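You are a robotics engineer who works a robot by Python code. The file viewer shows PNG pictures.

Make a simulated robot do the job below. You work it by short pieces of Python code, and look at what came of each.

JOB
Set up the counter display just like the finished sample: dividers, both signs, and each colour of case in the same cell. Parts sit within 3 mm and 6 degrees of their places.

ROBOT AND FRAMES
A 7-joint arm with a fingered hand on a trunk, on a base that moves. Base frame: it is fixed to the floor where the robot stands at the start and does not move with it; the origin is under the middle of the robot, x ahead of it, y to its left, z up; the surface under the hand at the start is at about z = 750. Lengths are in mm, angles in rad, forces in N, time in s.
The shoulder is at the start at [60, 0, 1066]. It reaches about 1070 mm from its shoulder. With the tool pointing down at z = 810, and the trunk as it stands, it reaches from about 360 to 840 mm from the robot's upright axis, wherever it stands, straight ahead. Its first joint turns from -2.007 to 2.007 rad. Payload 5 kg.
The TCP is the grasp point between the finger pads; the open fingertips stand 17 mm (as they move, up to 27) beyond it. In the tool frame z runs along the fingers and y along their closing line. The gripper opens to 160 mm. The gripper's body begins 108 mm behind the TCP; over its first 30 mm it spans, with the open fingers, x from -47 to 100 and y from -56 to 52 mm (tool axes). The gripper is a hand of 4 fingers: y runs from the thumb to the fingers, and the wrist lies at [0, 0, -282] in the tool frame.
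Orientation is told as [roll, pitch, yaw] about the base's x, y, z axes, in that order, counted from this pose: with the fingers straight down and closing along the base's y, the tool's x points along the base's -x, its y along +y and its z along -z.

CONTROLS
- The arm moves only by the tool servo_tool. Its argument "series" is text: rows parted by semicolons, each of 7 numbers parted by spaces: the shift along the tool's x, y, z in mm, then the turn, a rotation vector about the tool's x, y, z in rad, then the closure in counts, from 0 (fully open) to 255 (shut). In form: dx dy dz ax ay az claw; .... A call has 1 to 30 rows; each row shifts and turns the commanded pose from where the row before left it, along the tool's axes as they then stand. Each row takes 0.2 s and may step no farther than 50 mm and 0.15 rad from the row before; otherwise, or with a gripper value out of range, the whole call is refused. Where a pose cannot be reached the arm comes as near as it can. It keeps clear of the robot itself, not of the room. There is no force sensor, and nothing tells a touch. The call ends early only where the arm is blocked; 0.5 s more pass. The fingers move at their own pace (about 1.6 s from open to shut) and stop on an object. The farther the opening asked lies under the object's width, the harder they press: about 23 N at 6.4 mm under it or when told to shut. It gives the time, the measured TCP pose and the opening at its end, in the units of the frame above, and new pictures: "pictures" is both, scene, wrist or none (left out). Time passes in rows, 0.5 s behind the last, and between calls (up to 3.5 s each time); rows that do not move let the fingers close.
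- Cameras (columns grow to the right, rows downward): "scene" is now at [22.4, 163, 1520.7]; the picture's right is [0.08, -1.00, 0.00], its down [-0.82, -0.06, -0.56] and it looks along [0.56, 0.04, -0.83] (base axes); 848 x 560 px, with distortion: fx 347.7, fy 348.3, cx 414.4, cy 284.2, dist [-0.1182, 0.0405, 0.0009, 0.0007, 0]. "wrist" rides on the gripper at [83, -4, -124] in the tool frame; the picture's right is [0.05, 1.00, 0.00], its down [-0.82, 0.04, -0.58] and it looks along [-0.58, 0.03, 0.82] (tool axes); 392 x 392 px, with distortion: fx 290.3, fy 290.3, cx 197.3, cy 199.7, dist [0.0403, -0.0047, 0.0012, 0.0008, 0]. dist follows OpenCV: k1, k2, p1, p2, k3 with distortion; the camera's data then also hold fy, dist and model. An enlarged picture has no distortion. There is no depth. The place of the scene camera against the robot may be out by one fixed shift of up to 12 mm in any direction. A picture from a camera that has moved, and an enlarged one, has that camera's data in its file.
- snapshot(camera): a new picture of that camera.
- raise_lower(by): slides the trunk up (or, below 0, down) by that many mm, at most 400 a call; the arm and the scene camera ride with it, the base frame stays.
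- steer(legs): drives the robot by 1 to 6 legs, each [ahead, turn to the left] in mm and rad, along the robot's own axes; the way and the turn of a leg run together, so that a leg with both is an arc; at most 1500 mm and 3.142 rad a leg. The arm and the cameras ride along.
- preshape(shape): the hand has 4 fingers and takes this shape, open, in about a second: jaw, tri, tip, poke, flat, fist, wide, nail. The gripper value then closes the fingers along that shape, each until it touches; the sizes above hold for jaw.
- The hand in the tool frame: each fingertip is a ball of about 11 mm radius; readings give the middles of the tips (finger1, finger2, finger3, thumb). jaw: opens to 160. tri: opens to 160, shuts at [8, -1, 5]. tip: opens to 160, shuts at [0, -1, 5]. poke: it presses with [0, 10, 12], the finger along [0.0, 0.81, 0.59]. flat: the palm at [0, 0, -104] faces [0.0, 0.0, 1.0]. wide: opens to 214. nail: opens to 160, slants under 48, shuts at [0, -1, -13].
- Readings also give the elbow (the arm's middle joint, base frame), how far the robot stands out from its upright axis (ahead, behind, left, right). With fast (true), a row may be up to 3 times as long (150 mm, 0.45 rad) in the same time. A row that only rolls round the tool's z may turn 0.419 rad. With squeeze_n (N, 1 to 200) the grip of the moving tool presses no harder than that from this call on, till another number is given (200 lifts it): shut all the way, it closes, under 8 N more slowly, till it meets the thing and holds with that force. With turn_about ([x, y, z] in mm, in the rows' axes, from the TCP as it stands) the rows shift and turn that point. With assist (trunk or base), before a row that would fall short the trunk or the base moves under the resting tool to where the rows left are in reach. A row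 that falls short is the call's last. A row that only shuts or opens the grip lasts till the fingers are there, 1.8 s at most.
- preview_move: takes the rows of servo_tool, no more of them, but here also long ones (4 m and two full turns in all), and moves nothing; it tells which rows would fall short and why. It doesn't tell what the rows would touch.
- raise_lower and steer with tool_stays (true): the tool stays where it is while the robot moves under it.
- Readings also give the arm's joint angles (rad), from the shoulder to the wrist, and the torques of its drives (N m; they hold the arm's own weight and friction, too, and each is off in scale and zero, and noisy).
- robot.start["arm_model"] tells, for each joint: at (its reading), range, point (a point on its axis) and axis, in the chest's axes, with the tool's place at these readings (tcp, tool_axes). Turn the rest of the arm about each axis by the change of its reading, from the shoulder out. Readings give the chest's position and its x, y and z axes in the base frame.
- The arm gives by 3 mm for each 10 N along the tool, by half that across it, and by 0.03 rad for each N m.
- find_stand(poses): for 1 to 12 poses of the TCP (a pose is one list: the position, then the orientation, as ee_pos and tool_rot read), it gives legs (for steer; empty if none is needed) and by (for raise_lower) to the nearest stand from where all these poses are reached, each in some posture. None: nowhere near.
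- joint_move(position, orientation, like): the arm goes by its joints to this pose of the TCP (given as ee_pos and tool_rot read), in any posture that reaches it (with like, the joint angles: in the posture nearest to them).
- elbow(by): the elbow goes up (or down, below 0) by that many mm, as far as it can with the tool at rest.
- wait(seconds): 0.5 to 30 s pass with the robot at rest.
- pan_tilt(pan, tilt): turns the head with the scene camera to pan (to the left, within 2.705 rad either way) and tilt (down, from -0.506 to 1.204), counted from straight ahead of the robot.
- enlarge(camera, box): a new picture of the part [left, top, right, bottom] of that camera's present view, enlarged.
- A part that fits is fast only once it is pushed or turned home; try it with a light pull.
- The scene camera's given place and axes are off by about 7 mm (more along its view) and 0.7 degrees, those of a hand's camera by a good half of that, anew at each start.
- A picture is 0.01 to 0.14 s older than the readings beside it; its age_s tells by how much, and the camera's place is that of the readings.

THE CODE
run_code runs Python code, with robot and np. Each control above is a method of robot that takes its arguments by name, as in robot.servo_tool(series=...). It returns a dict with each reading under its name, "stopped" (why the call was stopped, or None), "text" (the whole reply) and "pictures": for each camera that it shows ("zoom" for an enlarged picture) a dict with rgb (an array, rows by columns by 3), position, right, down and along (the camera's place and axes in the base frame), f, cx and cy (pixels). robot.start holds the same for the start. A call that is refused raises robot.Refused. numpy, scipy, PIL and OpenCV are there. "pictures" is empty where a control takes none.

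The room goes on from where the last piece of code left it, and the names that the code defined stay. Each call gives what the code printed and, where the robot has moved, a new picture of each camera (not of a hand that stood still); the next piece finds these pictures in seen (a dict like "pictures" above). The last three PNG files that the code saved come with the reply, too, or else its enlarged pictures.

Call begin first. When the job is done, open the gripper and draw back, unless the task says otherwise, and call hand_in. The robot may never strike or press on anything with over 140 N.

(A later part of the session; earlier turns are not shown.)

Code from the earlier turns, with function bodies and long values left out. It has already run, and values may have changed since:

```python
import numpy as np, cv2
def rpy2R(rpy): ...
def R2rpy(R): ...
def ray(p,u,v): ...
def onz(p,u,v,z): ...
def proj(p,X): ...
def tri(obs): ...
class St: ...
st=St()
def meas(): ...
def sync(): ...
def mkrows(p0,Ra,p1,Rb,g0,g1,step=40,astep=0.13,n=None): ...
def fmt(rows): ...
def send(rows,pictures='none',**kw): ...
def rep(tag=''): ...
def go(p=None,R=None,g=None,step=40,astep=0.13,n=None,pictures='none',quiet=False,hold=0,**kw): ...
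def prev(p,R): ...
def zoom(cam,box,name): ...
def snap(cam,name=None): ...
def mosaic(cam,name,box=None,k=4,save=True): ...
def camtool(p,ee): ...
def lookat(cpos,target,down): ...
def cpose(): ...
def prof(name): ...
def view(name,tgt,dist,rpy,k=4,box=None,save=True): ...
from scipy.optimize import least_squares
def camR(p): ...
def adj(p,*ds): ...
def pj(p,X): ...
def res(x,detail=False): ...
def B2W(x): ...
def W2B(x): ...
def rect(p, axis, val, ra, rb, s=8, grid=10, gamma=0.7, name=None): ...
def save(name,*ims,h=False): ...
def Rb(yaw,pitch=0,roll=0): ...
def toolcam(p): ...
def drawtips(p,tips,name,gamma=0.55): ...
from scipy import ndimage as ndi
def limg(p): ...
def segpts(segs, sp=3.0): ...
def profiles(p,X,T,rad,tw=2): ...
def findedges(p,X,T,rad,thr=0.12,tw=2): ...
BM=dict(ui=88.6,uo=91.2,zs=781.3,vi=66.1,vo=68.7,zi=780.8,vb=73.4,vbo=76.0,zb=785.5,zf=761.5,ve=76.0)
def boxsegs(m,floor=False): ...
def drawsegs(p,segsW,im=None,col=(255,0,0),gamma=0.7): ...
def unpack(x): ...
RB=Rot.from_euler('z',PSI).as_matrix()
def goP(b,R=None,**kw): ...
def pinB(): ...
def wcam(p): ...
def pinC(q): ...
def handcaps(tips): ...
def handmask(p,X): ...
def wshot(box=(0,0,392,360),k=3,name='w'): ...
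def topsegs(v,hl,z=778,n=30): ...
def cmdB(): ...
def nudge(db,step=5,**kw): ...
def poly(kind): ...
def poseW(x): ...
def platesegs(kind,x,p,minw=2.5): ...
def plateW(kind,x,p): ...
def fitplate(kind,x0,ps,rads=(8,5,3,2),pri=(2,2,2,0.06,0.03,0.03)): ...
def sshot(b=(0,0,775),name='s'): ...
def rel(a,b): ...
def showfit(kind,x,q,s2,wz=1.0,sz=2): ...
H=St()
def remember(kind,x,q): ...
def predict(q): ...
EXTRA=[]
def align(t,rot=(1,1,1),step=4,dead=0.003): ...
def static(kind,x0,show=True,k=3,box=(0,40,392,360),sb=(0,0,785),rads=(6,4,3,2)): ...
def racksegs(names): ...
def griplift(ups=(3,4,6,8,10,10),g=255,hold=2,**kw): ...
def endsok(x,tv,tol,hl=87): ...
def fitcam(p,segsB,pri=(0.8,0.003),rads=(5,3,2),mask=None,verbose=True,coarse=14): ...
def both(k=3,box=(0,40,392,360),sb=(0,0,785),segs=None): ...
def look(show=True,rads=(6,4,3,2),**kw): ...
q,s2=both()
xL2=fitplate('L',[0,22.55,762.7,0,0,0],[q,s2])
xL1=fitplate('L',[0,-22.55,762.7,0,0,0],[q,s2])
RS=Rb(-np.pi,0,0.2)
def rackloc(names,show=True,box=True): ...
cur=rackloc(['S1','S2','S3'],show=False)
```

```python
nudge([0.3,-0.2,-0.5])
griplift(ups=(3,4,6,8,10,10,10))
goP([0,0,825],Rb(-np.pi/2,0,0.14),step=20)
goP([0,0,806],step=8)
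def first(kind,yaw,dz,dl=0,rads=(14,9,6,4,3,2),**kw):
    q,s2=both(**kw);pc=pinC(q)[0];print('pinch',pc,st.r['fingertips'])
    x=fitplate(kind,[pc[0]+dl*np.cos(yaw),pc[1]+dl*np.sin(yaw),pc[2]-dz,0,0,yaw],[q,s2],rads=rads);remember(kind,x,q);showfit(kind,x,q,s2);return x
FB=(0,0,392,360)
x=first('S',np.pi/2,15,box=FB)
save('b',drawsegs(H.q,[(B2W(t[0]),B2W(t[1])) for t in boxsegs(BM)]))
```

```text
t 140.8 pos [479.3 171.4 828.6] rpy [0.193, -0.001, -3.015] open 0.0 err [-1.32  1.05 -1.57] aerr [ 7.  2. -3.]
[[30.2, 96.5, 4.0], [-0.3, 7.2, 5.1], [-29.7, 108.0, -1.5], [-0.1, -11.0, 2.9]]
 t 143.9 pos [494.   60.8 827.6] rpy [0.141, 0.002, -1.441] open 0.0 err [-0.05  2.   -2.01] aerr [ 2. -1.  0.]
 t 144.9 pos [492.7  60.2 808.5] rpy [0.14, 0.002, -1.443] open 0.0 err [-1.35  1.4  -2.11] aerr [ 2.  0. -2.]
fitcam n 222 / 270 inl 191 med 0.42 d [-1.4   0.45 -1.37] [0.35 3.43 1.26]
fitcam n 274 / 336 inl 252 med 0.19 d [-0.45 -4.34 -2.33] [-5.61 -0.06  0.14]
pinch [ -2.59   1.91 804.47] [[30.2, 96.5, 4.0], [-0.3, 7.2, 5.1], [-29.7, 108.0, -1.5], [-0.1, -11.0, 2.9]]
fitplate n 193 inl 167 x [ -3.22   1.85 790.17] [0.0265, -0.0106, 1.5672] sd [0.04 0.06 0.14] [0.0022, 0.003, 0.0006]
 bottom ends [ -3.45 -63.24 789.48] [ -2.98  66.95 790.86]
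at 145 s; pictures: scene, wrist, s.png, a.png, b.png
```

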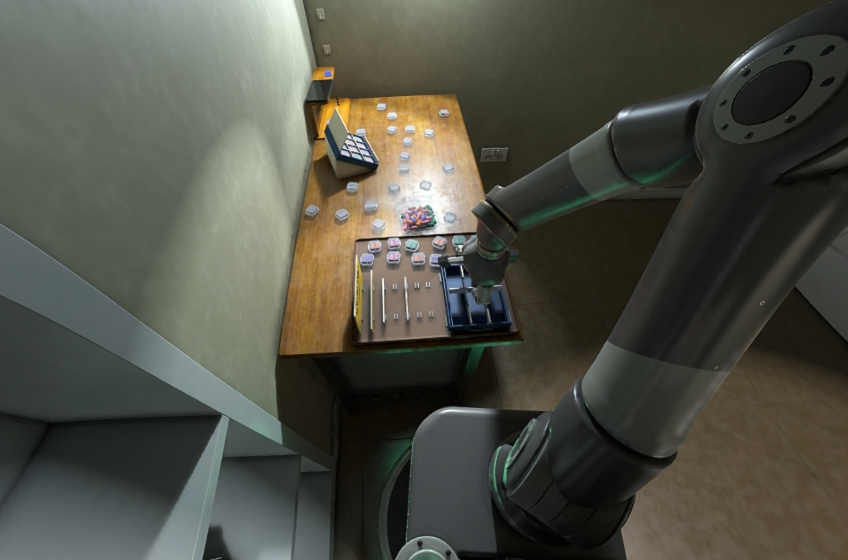

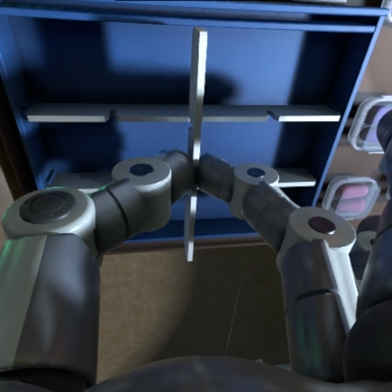

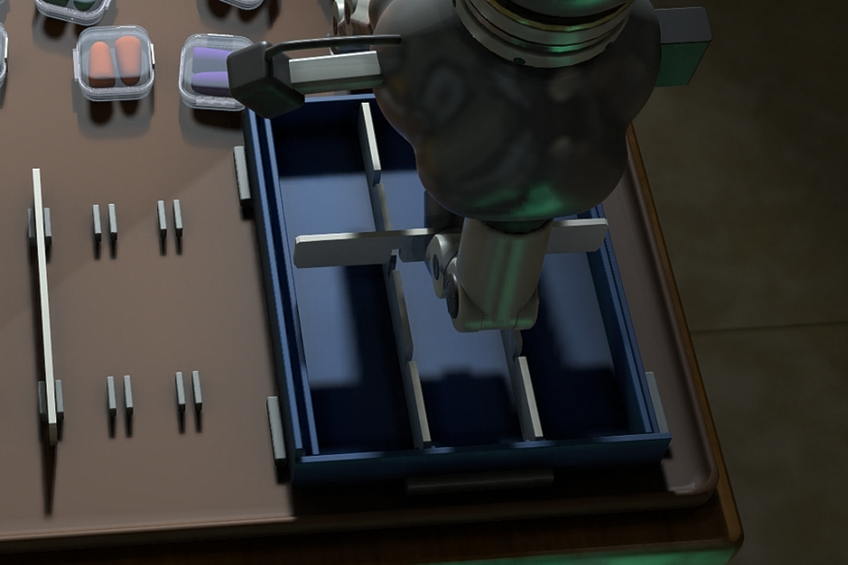

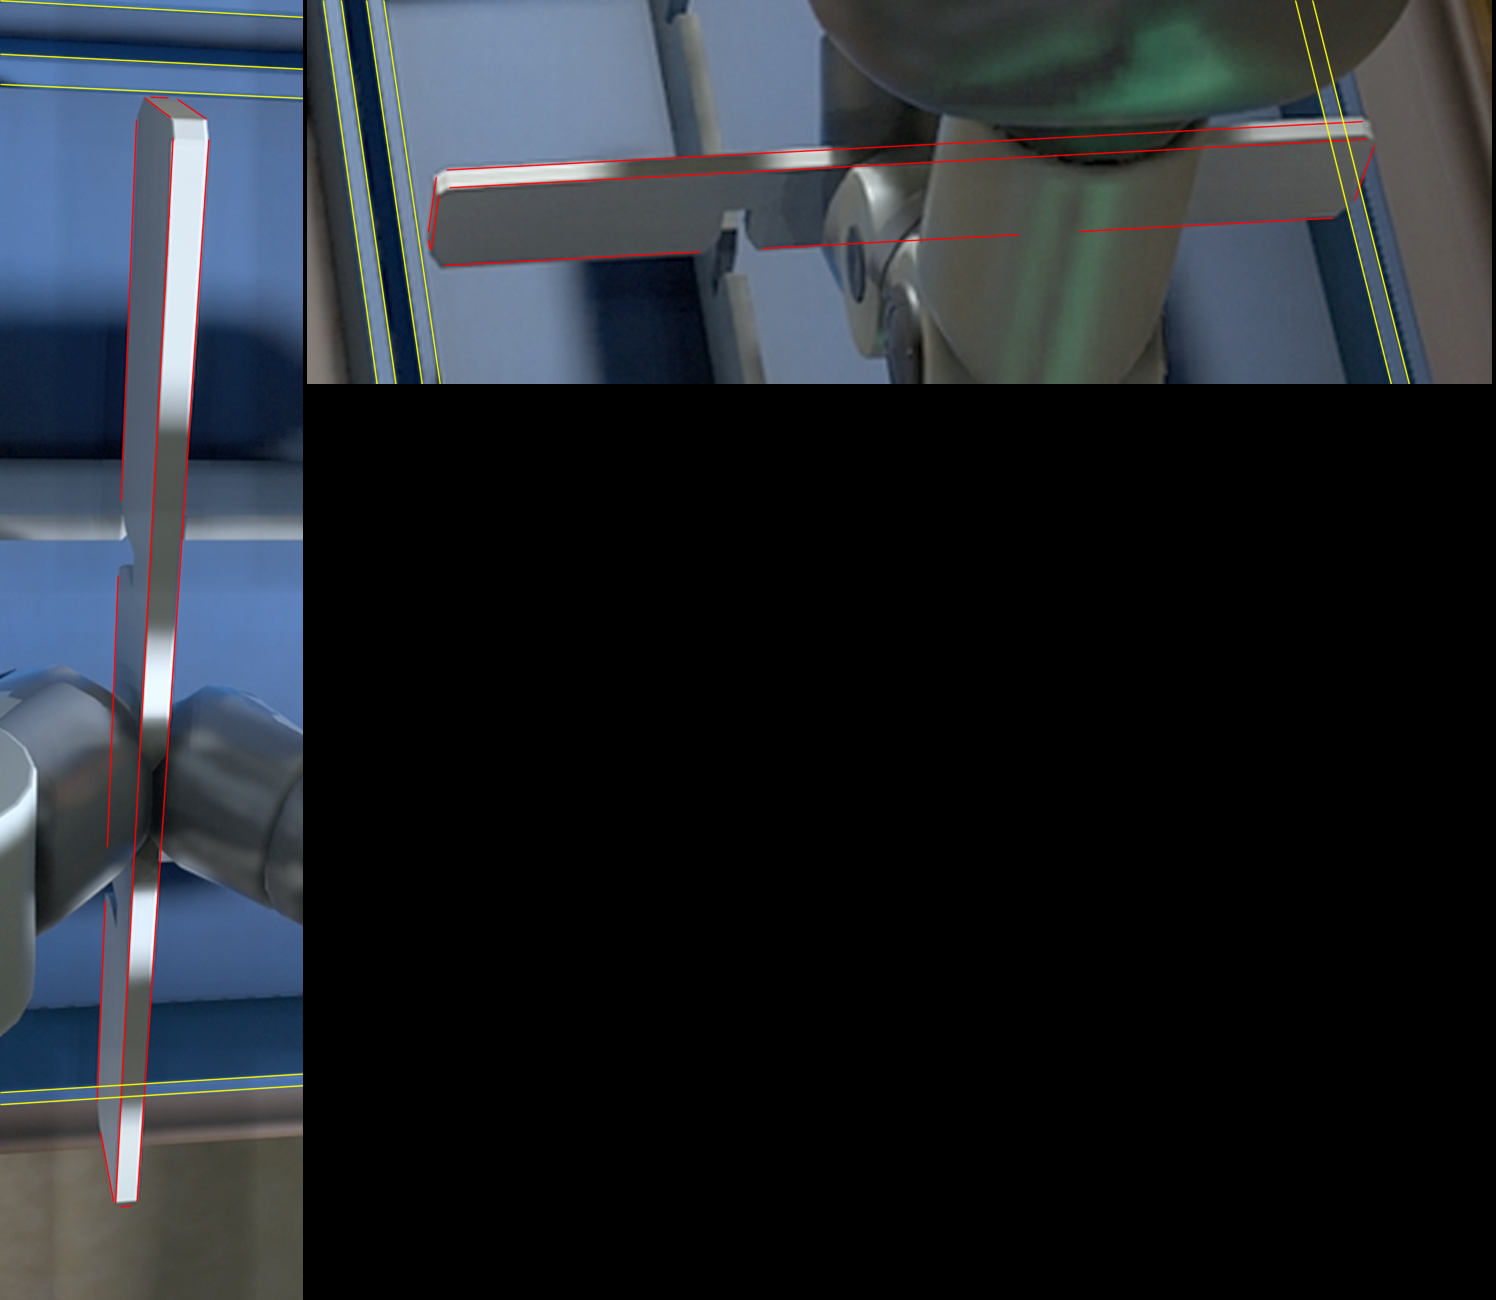

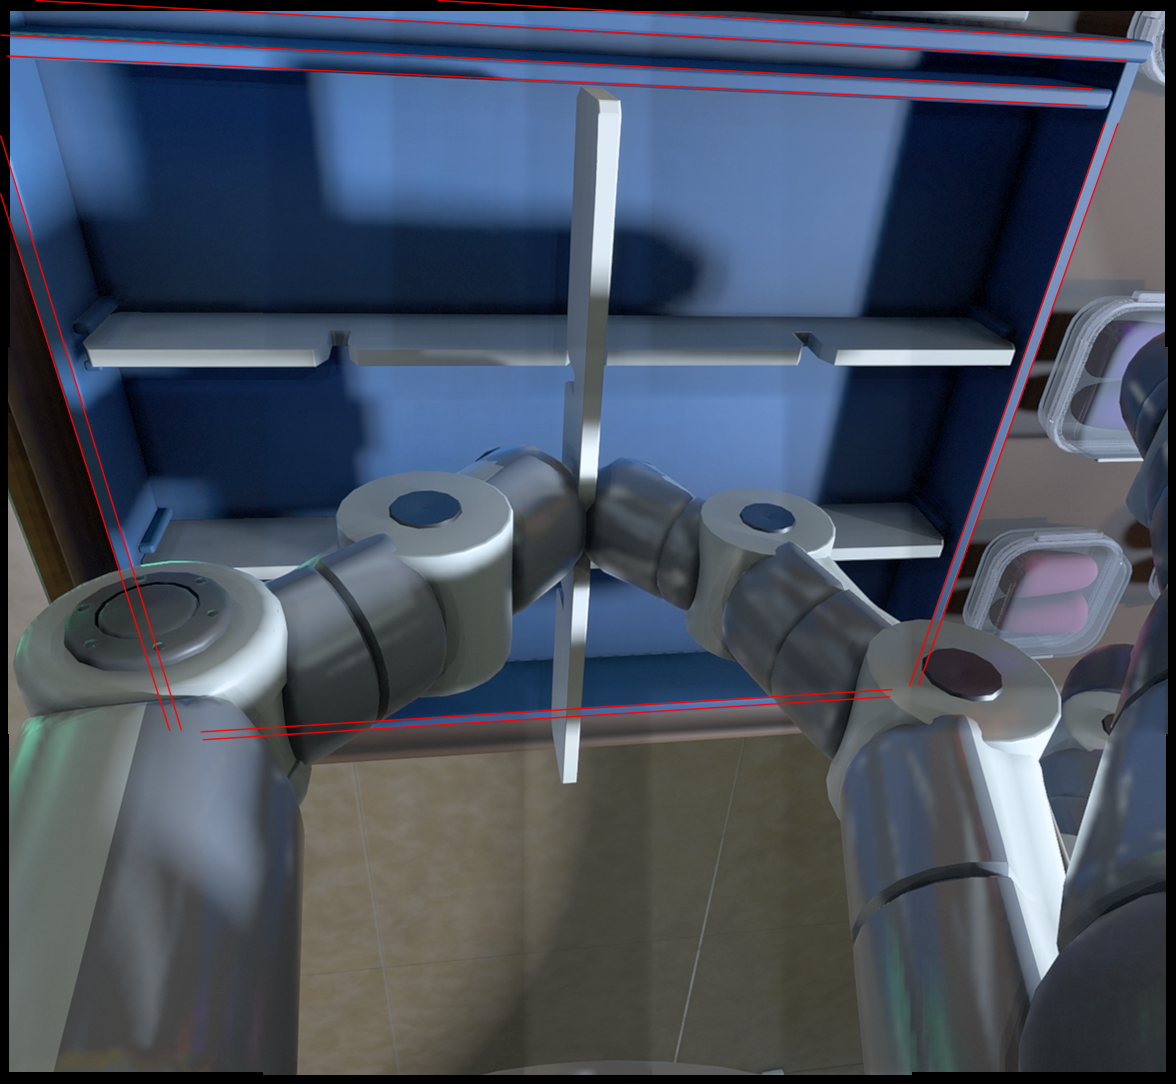

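```python
_poly=poly
def poly(kind):
    pts=_poly(kind)
    if kind=='S': pts=pts[:-4]+[(65.1,17.8),(64.1,19),(-64.1,19),(-65.1,17.8)]
    return pts
align([0,0,784.5,0,0,np.pi/2],step=3)
x=look(show=False,box=FB)
```

```text
fitcam n 203 / 270 inl 156 med 0.48 d [-1.28 -0.43 -0.87] [2.22 1.99 2.12]
fitcam n 271 / 336 inl 232 med 0.21 d [-0.23  0.22 -2.93] [-0.03 -0.35 -0.12]
fitplate n 197 inl 164 x [  0.76   0.66 784.44] [-0.003, -0.0079, 1.5748] sd [0.04 0.05 0.13] [0.002, 0.0021, 0.0005]
 bottom ends [  1.02 -64.43 783.93] [  0.5   65.76 784.95]
 slip [ 0.02  0.01 -0.05] [-0.0008, -0.0051, 0.0003] pinch [  0.95   0.83 798.8 ] cmd [  2.8   -1.67 800.43]
at 146 s; pictures: scene, wrist, s.png
```

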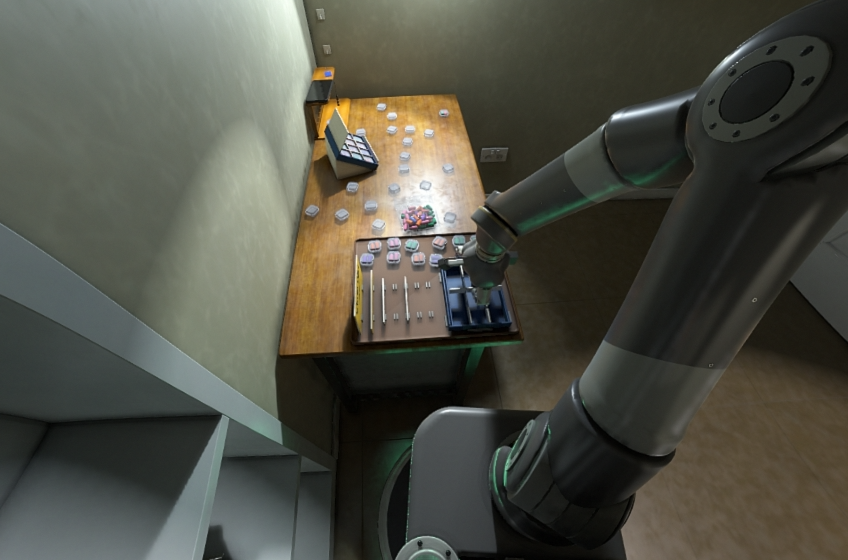

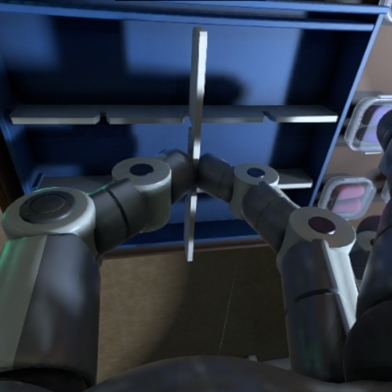

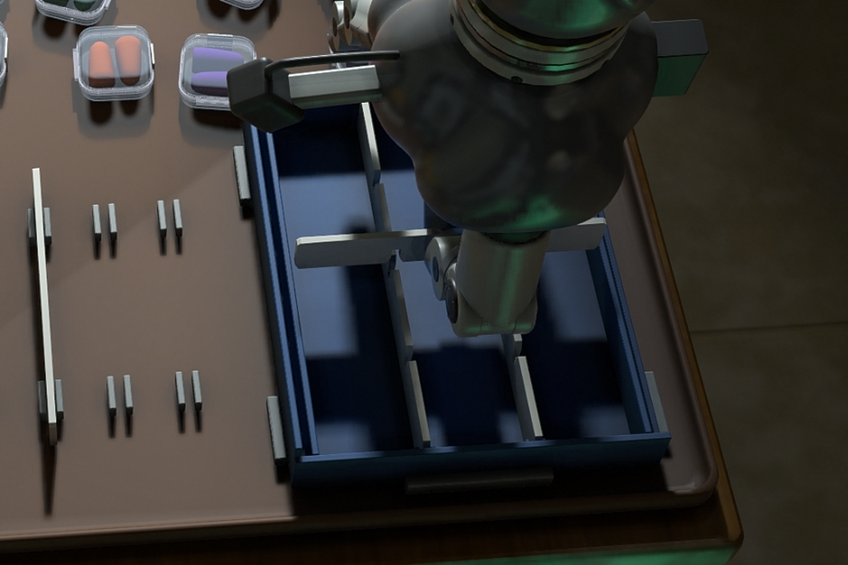

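```python
align([0.2,0.15,776,0,0,np.pi/2],rot=(0,0,0),step=2)
x=look(show=False,box=FB)
if abs(x[0])<1.2 and abs(x[1])<1.0 and x[2]<778:
    align([x[0]*0.4,x[1]*0.4,767.5,0,0,np.pi/2],rot=(0,0,0),step=1.5);x=look(box=FB)
```

```text
fitcam n 195 / 272 inl 149 med 0.48 d [-1.43  0.49 -1.1 ] [ 2.11  2.75 -0.87]
fitcam n 253 / 336 inl 218 med 0.21 d [-0.25  0.24 -2.85] [ 0.03 -0.6  -0.13]
fitplate n 192 inl 172 x [ -0.32  -0.35 777.06] [-0.0029, -0.0089, 1.575] sd [0.04 0.05 0.13] [0.002, 0.0022, 0.0005]
 bottom ends [ -0.04 -65.45 776.48] [ -0.59  64.75 777.64]
 slip [ 0.02 -0.    0.03] [-0.0012, -0.0002, -0.0001] pinch [ -0.12  -0.2  791.4 ] cmd [  2.24  -2.19 791.99]
fitcam n 183 / 269 inl 138 med 0.57 d [-1.75  0.36 -0.09] [ 1.44  1.71 -0.48]
fitcam n 276 / 336 inl 243 med 0.26 d [-0.84 -0.1  -2.46] [-0.47 -0.25  0.05]
fitplate n 185 inl 163 x [  0.62  -0.19 765.34] [-0.0038, -0.0056, 1.5729] sd [0.04 0.05 0.12] [0.002, 0.002, 0.0005]
 bottom ends [  0.76 -65.28 764.97] [  0.48  64.91 765.7 ]
 slip [ 0.07 -0.09 -0.2 ] [-0.0015, 0.0029, -0.0004] pinch [  0.76   0.06 779.88] cmd [  2.43  -1.98 782.43]
at 149 s; pictures: scene, wrist, s.png, a.png
```

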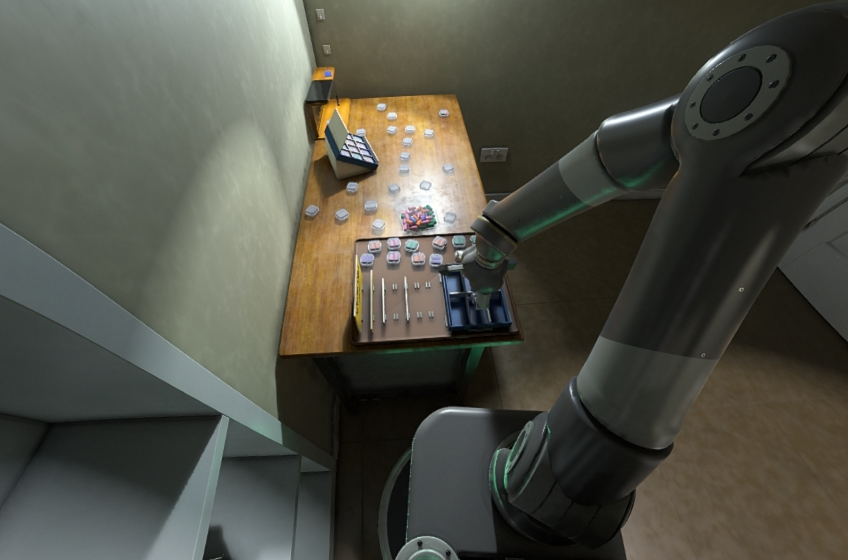

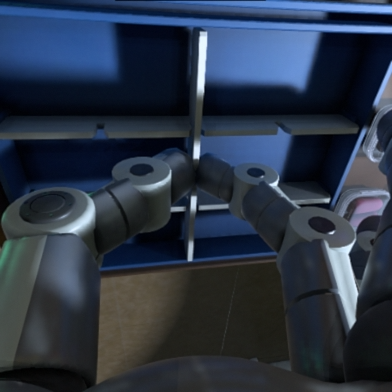

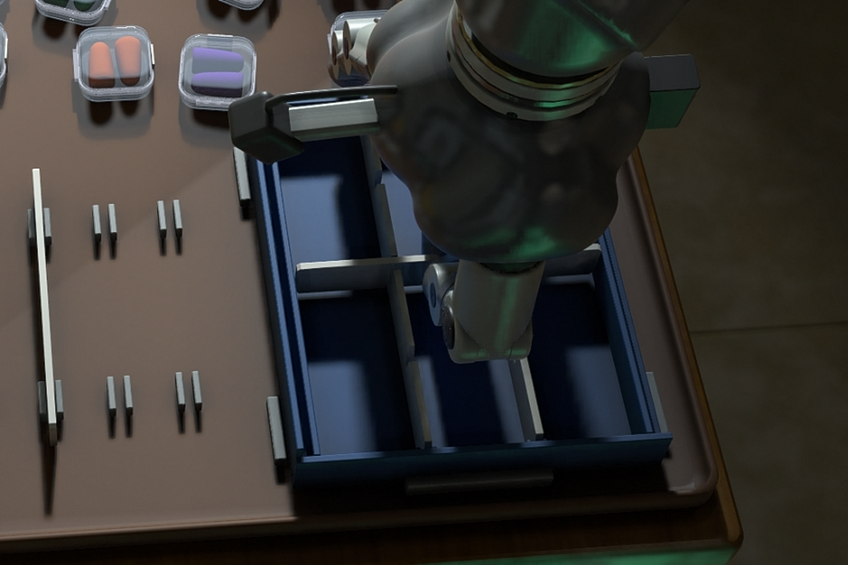

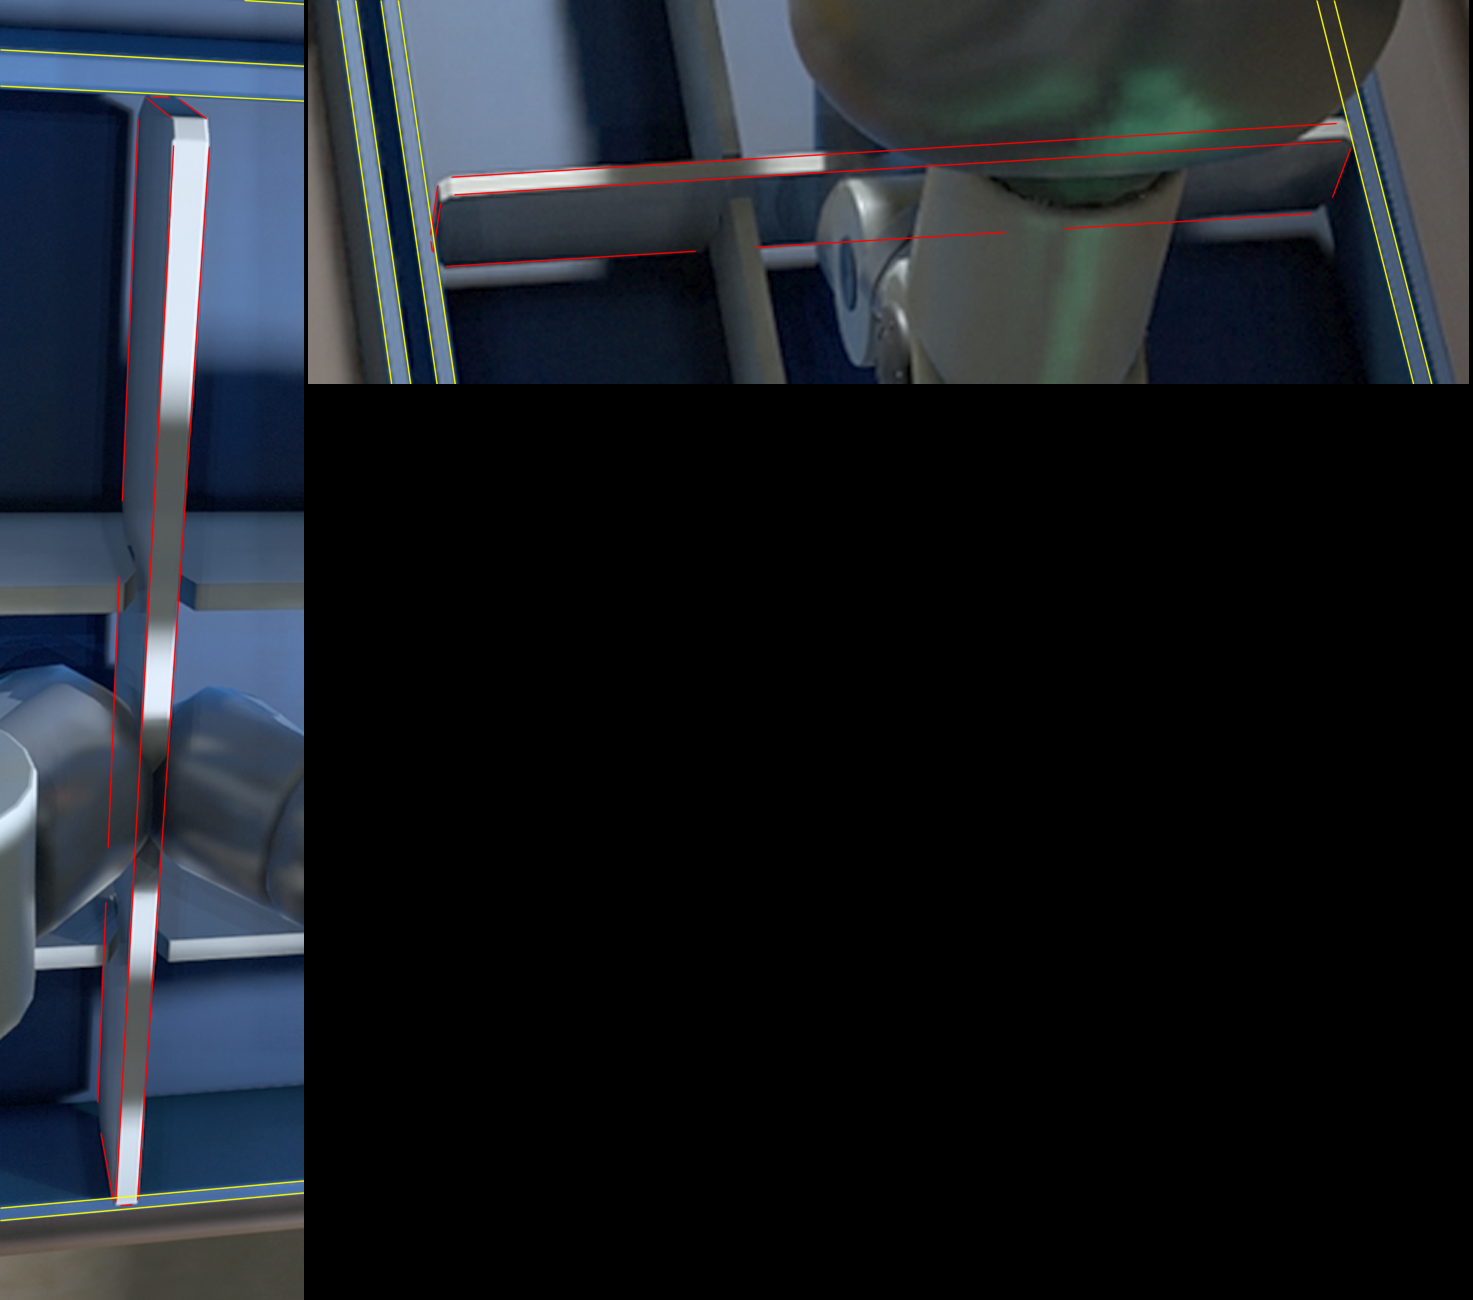

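```python
def release(g=240,up=45):
    go(g=g,hold=3,quiet=True);nudge([0,0,12],step=4);nudge([0,0,up-12],step=15)
nudge([0,0,-1]);release()
q,s2=both(box=FB)
xS1=fitplate('S',[0.5,0,762.8,0,0,np.pi/2],[q,s2]);xL2=fitplate('L',xL2,[q,s2]);xL1=fitplate('L',xL1,[q,s2])
goP([0,100,835],RS,g=241,step=25)
goP([0,169,830],RS)
goP([0,169,790],RS,step=10)
cur=rackloc(['S2','S3','SS'])
```

```text
fitcam n 202 / 265 inl 172 med 0.38 d [-0.12 -0.19 -1.08] [ 0.78  0.66 -0.89]
fitcam n 287 / 336 inl 267 med 0.18 d [-1.   -3.82 -2.33] [-4.89 -0.09  0.09]
fitplate n 184 inl 164 x [  1.51  -0.4  762.87] [-0.0541, 0.0045, 1.569] sd [0.04 0.07 0.14] [0.0023, 0.0032, 0.0008]
 bottom ends [  1.4  -65.5  763.17] [  1.63  64.7  762.58]
fitplate n 293 inl 279 x [  0.5   22.62 763.07] [0.0135, 0.0007, 0.0004] sd [0.07 0.04 0.11] [0.0022, 0.002, 0.0006]
 bottom ends [-86.75  22.59 763.13] [ 87.75  22.66 763.01]
fitplate n 134 inl 115 x [ -0.45 -22.38 762.92] [0.0271, -0.0082, 0.003] sd [0.1  0.11 0.19] [0.0062, 0.0026, 0.0012]
 bottom ends [-87.69 -22.64 762.2 ] [ 86.8  -22.11 763.64]
 t 156.0 pos [482.3 160.  837.4] rpy [0.197, 0.002, -3.019] open 9.0 err [ 0.37  0.68 -2.14] aerr [ 3. -2. -7.]
 t 156.8 pos [473.1 229.3 835.4] rpy [0.198, 0.001, -3.014] open 9.0 err [0.08 1.55 0.86] aerr [ 2. -1. -2.]
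 t 157.9 pos [472.3 229.4 792.5] rpy [0.197, -0.001, -3.014] open 9.0 err [-0.72  1.65 -2.04] aerr [ 3.  1. -2.]
fitcam n 147 / 388 inl 126 med 0.32 d [-0.65  0.05  0.59] [-2.85 -0.84 -1.42]
(array([ -1.37, 170.4 , 786.79]), array([ 0.2 , -0.  ,  3.14])) cmd [ -0. 169. 790.] ee [ -0.51 170.75 787.95]
at 158 s; pictures: scene, wrist, s.png, a.png
```

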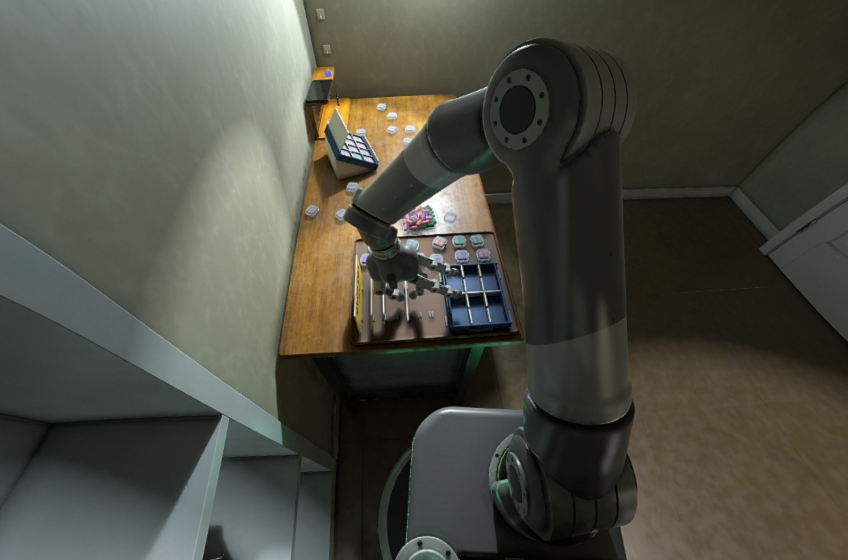

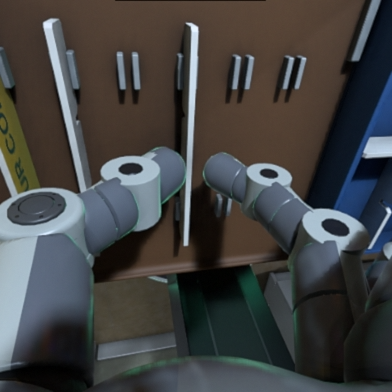

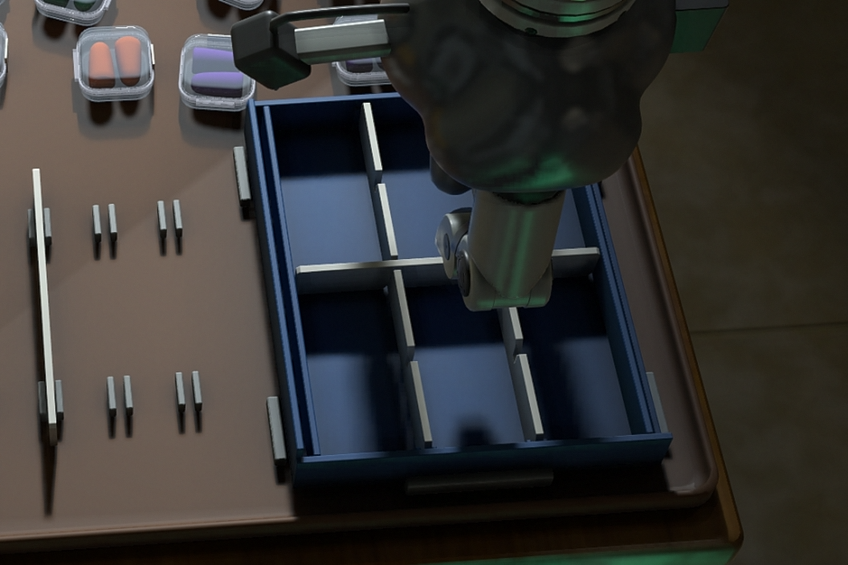

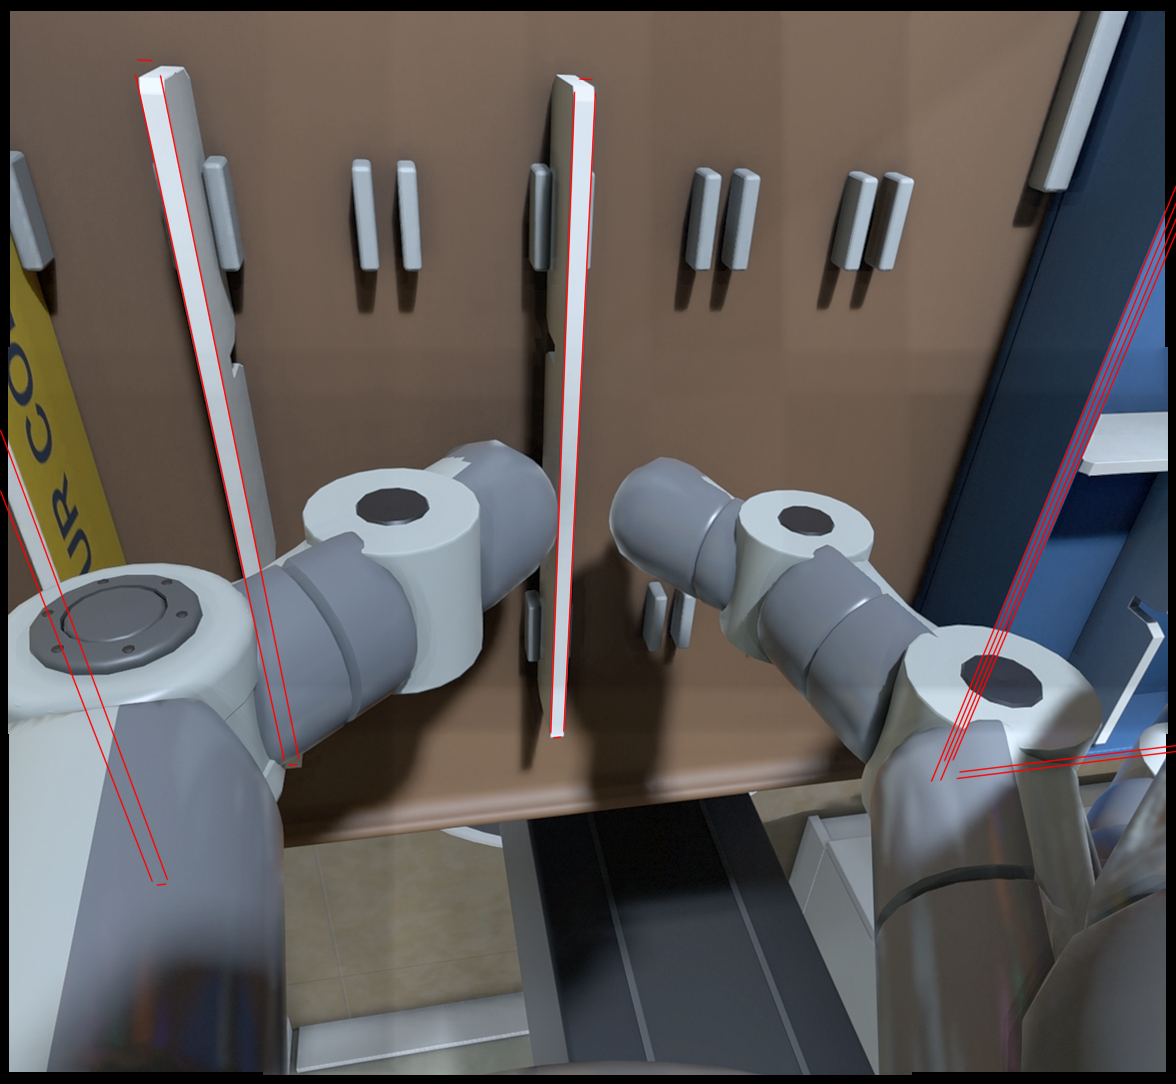

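```python
nudge(np.array([-0.8,171.3,774.3])-cur,step=3)
cur=rackloc(['S2','S3','SS'],show=False)
assert abs(cur[1]-171.45)<1.8 and abs(cur[2]-774.2)<2.2
nudge([0,(171.45-cur[1])*0.6,(774.2-cur[2])*0.7])
griplift(ups=(3,4,8,10,10,10,10),hold=1)
goP([44.7,0,828],Rb(-np.pi/2,0,0.165),step=20)
goP([47,-1.5,803],step=8)
x=first('S',np.pi/2,14.6,box=FB)
```

```text
fitcam n 137 / 378 inl 109 med 0.26 d [-0.99  0.48  2.37] [2.01 2.52 0.61]
(array([  0.71, 170.22, 774.87]), array([0.2 , 0.  , 3.14])) cmd [  0.57 169.9  777.51] ee [  1.75 170.96 775.55]
 t 162.3 pos [472.6 230.7 835.2] rpy [0.197, -0.001, -3.011] open 0.0 err [-0.78  1.25 -1.38] aerr [3. 1. 1.]
[[30.4, 95.1, 5.5], [0.1, 8.4, 5.9], [-29.9, 108.5, -2.0], [-0.1, -12.1, 3.5]]
 t 165.4 pos [537.   65.9 829.1] rpy [0.166, 0.008, -1.444] open 0.0 err [-1.26  1.34 -3.48] aerr [ 8.  0. -3.]
 t 166.6 pos [541.2  65.3 804.3] rpy [0.169, 0.006, -1.445] open 0.0 err [ 0.47  1.93 -3.28] aerr [ 6. -3. -4.]
fitcam n 121 / 255 inl 100 med 0.37 d [-0.95 -1.66  0.4 ] [-1.94 -0.32  0.23]
fitcam n 304 / 336 inl 284 med 0.2 d [-0.95 -2.84 -2.08] [-3.8  -0.18 -0.27]
pinch [ 45.23   0.94 799.27] [[30.4, 95.1, 5.5], [0.1, 8.4, 5.9], [-30.0, 107.8, -0.6], [-0.1, -12.1, 3.5]]
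fitplate n 181 inl 137 x [ 44.91   1.92 785.47] [-0.0165, 0.0196, 1.5583] sd [0.03 0.06 0.12] [0.002, 0.0022, 0.0006]
 bottom ends [ 44.1  -63.16 786.74] [ 45.73  67.01 784.19]
at 167 s; pictures: scene, wrist, s.png, a.png
```

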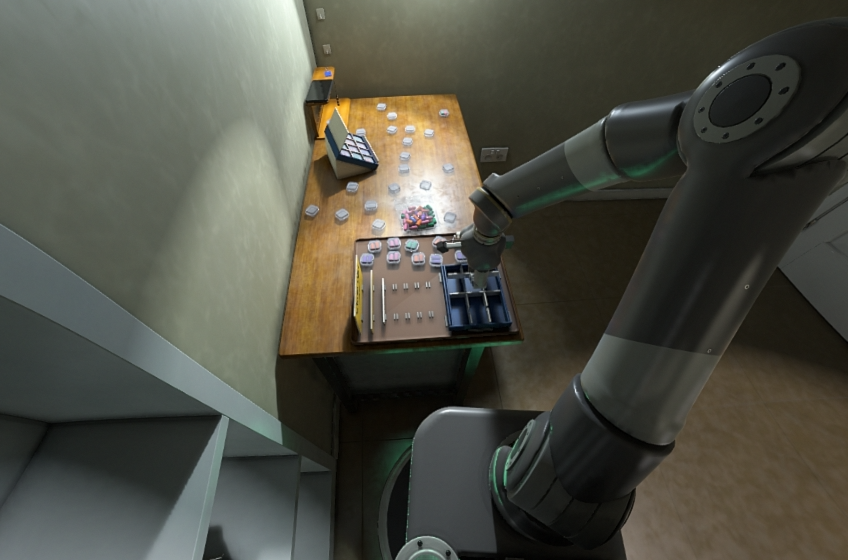

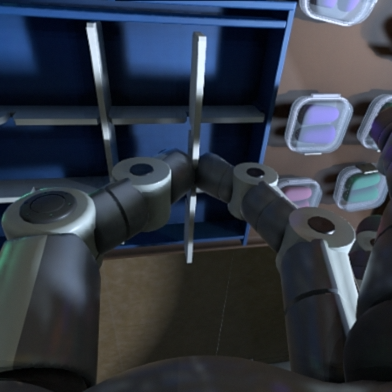

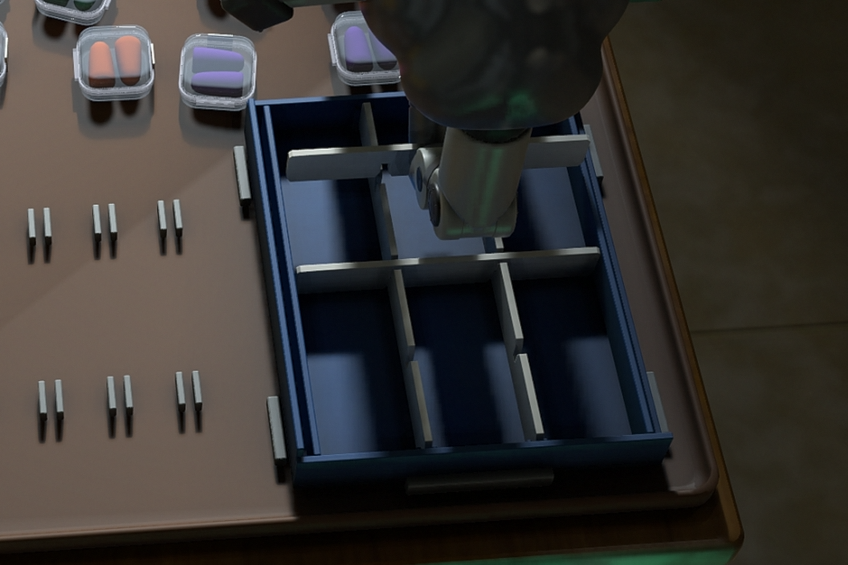

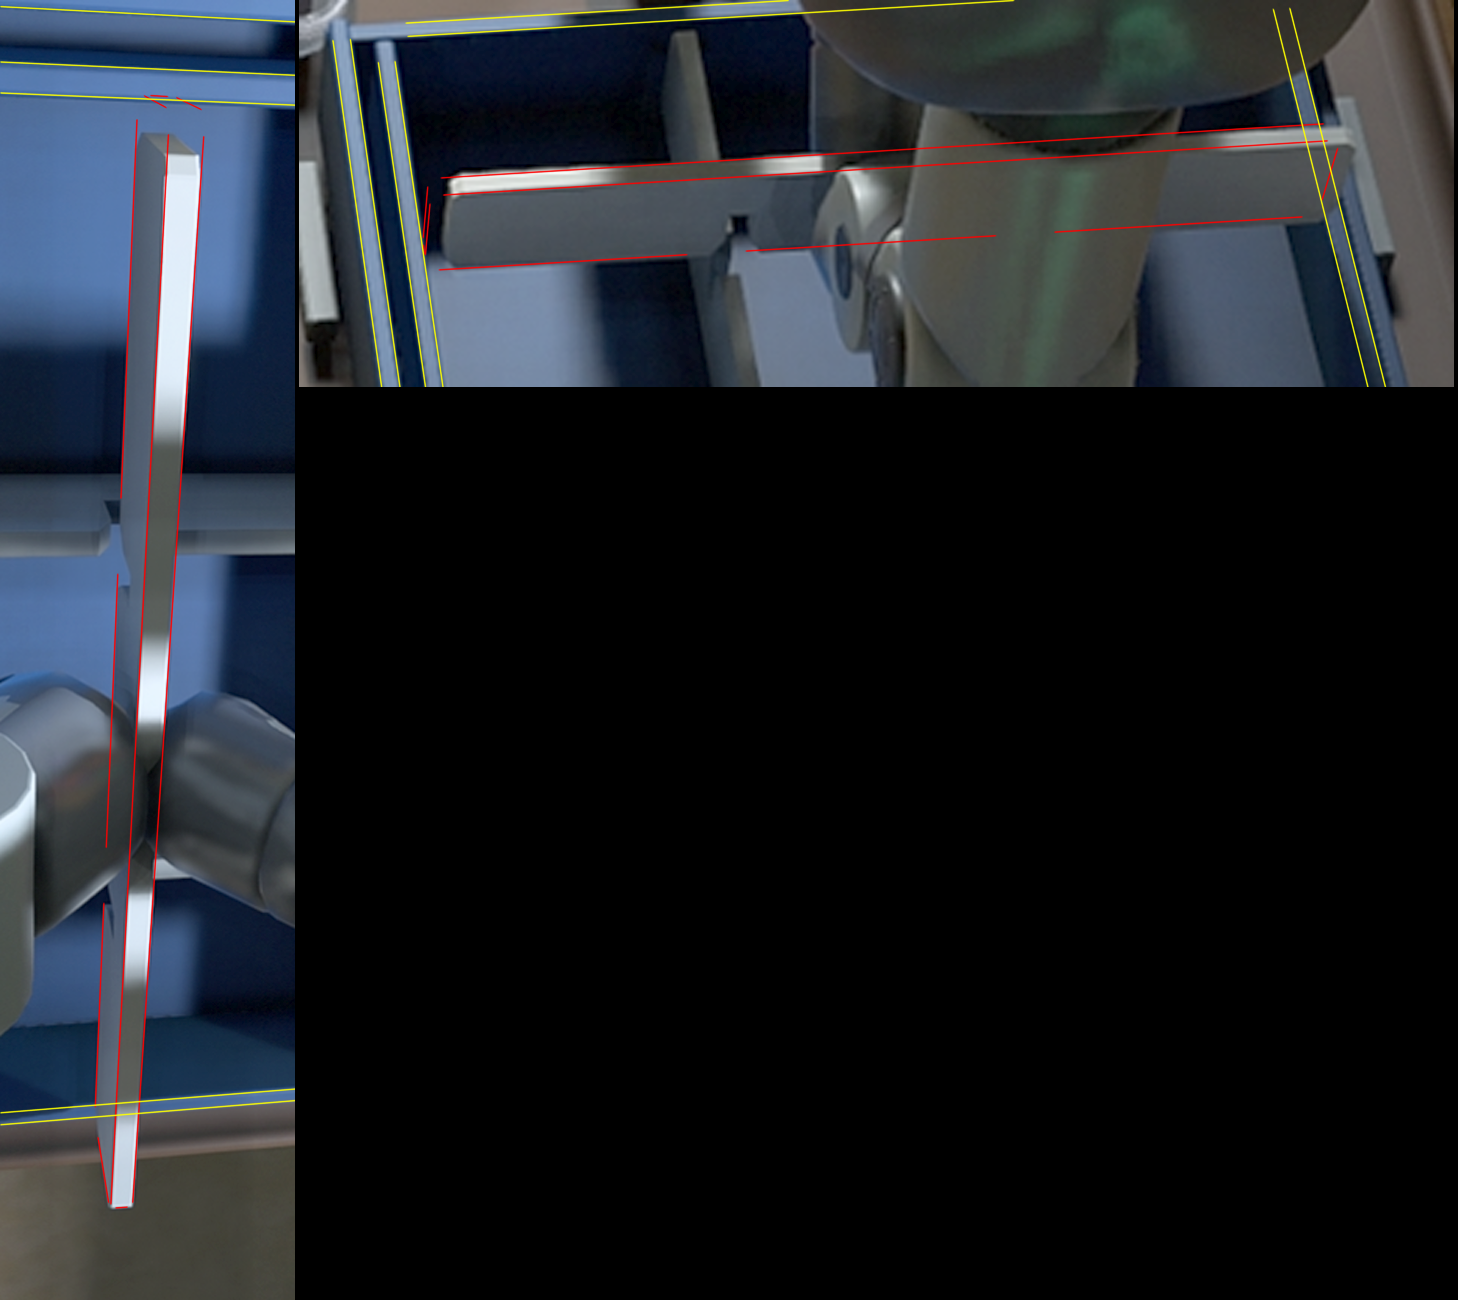

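```python
import io,contextlib
def platescore(kind,x,ps):
    c,R=poseW(x);sc=0
    for p in ps:
        X,T,ids=segpts(platesegs(kind,x,p));k=handmask(p,X@R.T+c);X,T=X[k],T[k]
        uv,n,s,G,ok,pr=profiles(p,X@R.T+c,T@R.T,2,1);g=np.minimum(G[:,np.abs(s)<=0.6].max(1),1.2)*ok
        w=np.where(np.abs(T[:,0])>0.9,1,3);sc+=(g*w).sum()
    return sc
def multifit(kind,x0,ps,dls=(-3,-1.5,0,1.5,3),dzs=(-1.2,0,1.2),rads=(7,4,3,2)):
    out=[];x0=np.array(x0,float)
    for dl in dls:
        for dz in dzs:
            xi=x0.copy();xi[:3]+=[dl*np.cos(x0[5]),dl*np.sin(x0[5]),dz]
            with contextlib.redirect_stdout(io.StringIO()): x=fitplate(kind,xi,ps,rads=rads)
            out.append((platescore(kind,x,ps),x))
    out.sort(key=lambda t:-t[0])
    for sc,x in out[:1]+out[3:4]+out[7:8]: print(round(sc,1),x[:3],x[3:].round(4).tolist())
    return fitplate(kind,out[0][1],ps,rads=(3,2))
def first(kind,yaw,dz,dl=0,**kw):
    q,s2=both(**kw);pc=pinC(q)[0];print('pinch',pc,st.r['fingertips'])
    x=multifit(kind,[pc[0]+dl*np.cos(yaw),pc[1]+dl*np.sin(yaw),pc[2]-dz,0,0,yaw],[q,s2]);remember(kind,x,q);showfit(kind,x,q,s2);return x
x0=x.copy();x0[4]=0
x=multifit('S',x0,[H.q,H.s]);remember('S',x,H.q);showfit('S',x,H.q,H.s)
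xS1=fitplate('S',xS1,[H.q,H.s]);xL2=fitplate('L',xL2,[H.q,H.s]);xL1=fitplate('L',[0,-22.55,762.8,0,0,0],[H.q,H.s])
```

```text
309.8 [ 45.03  -0.86 784.59] [-0.0153, -0.0082, 1.564]
280.2 [ 45.04  -0.5  784.52] [-0.0141, -0.0029, 1.5628]
276.9 [ 44.91   1.96 785.49] [-0.0167, 0.0197, 1.5583]
fitplate n 193 inl 166 x [ 45.04  -0.86 784.55] [-0.0153, -0.0091, 1.5642] sd [0.04 0.05 0.14] [0.002, 0.0026, 0.0006]
 bottom ends [ 44.61 -65.95 783.96] [ 45.47  64.24 785.14]
fitplate n 181 inl 161 x [  1.85  -0.32 762.6 ] [-0.0637, 0.0022, 1.5689] sd [0.04 0.05 0.11] [0.0024, 0.0028, 0.0009]
 bottom ends [  1.73 -65.42 762.74] [  1.98  64.78 762.46]
fitplate n 242 inl 227 x [  1.27  22.38 761.72] [0.0174, -0.0013, 0.0005] sd [0.15 0.08 0.22] [0.0021, 0.0022, 0.0007]
 bottom ends [-85.98  22.34 761.61] [ 88.52  22.43 761.84]
fitplate n 113 inl 96 x [  2.18 -23.19 761.45] [0.0091, -0.0291, 0.0087] sd [0.34 0.19 0.37] [0.0057, 0.006, 0.0022]
 bottom ends [-85.03 -23.95 758.91] [ 89.39 -22.44 763.99]
at 167 s; pictures: a.png
```

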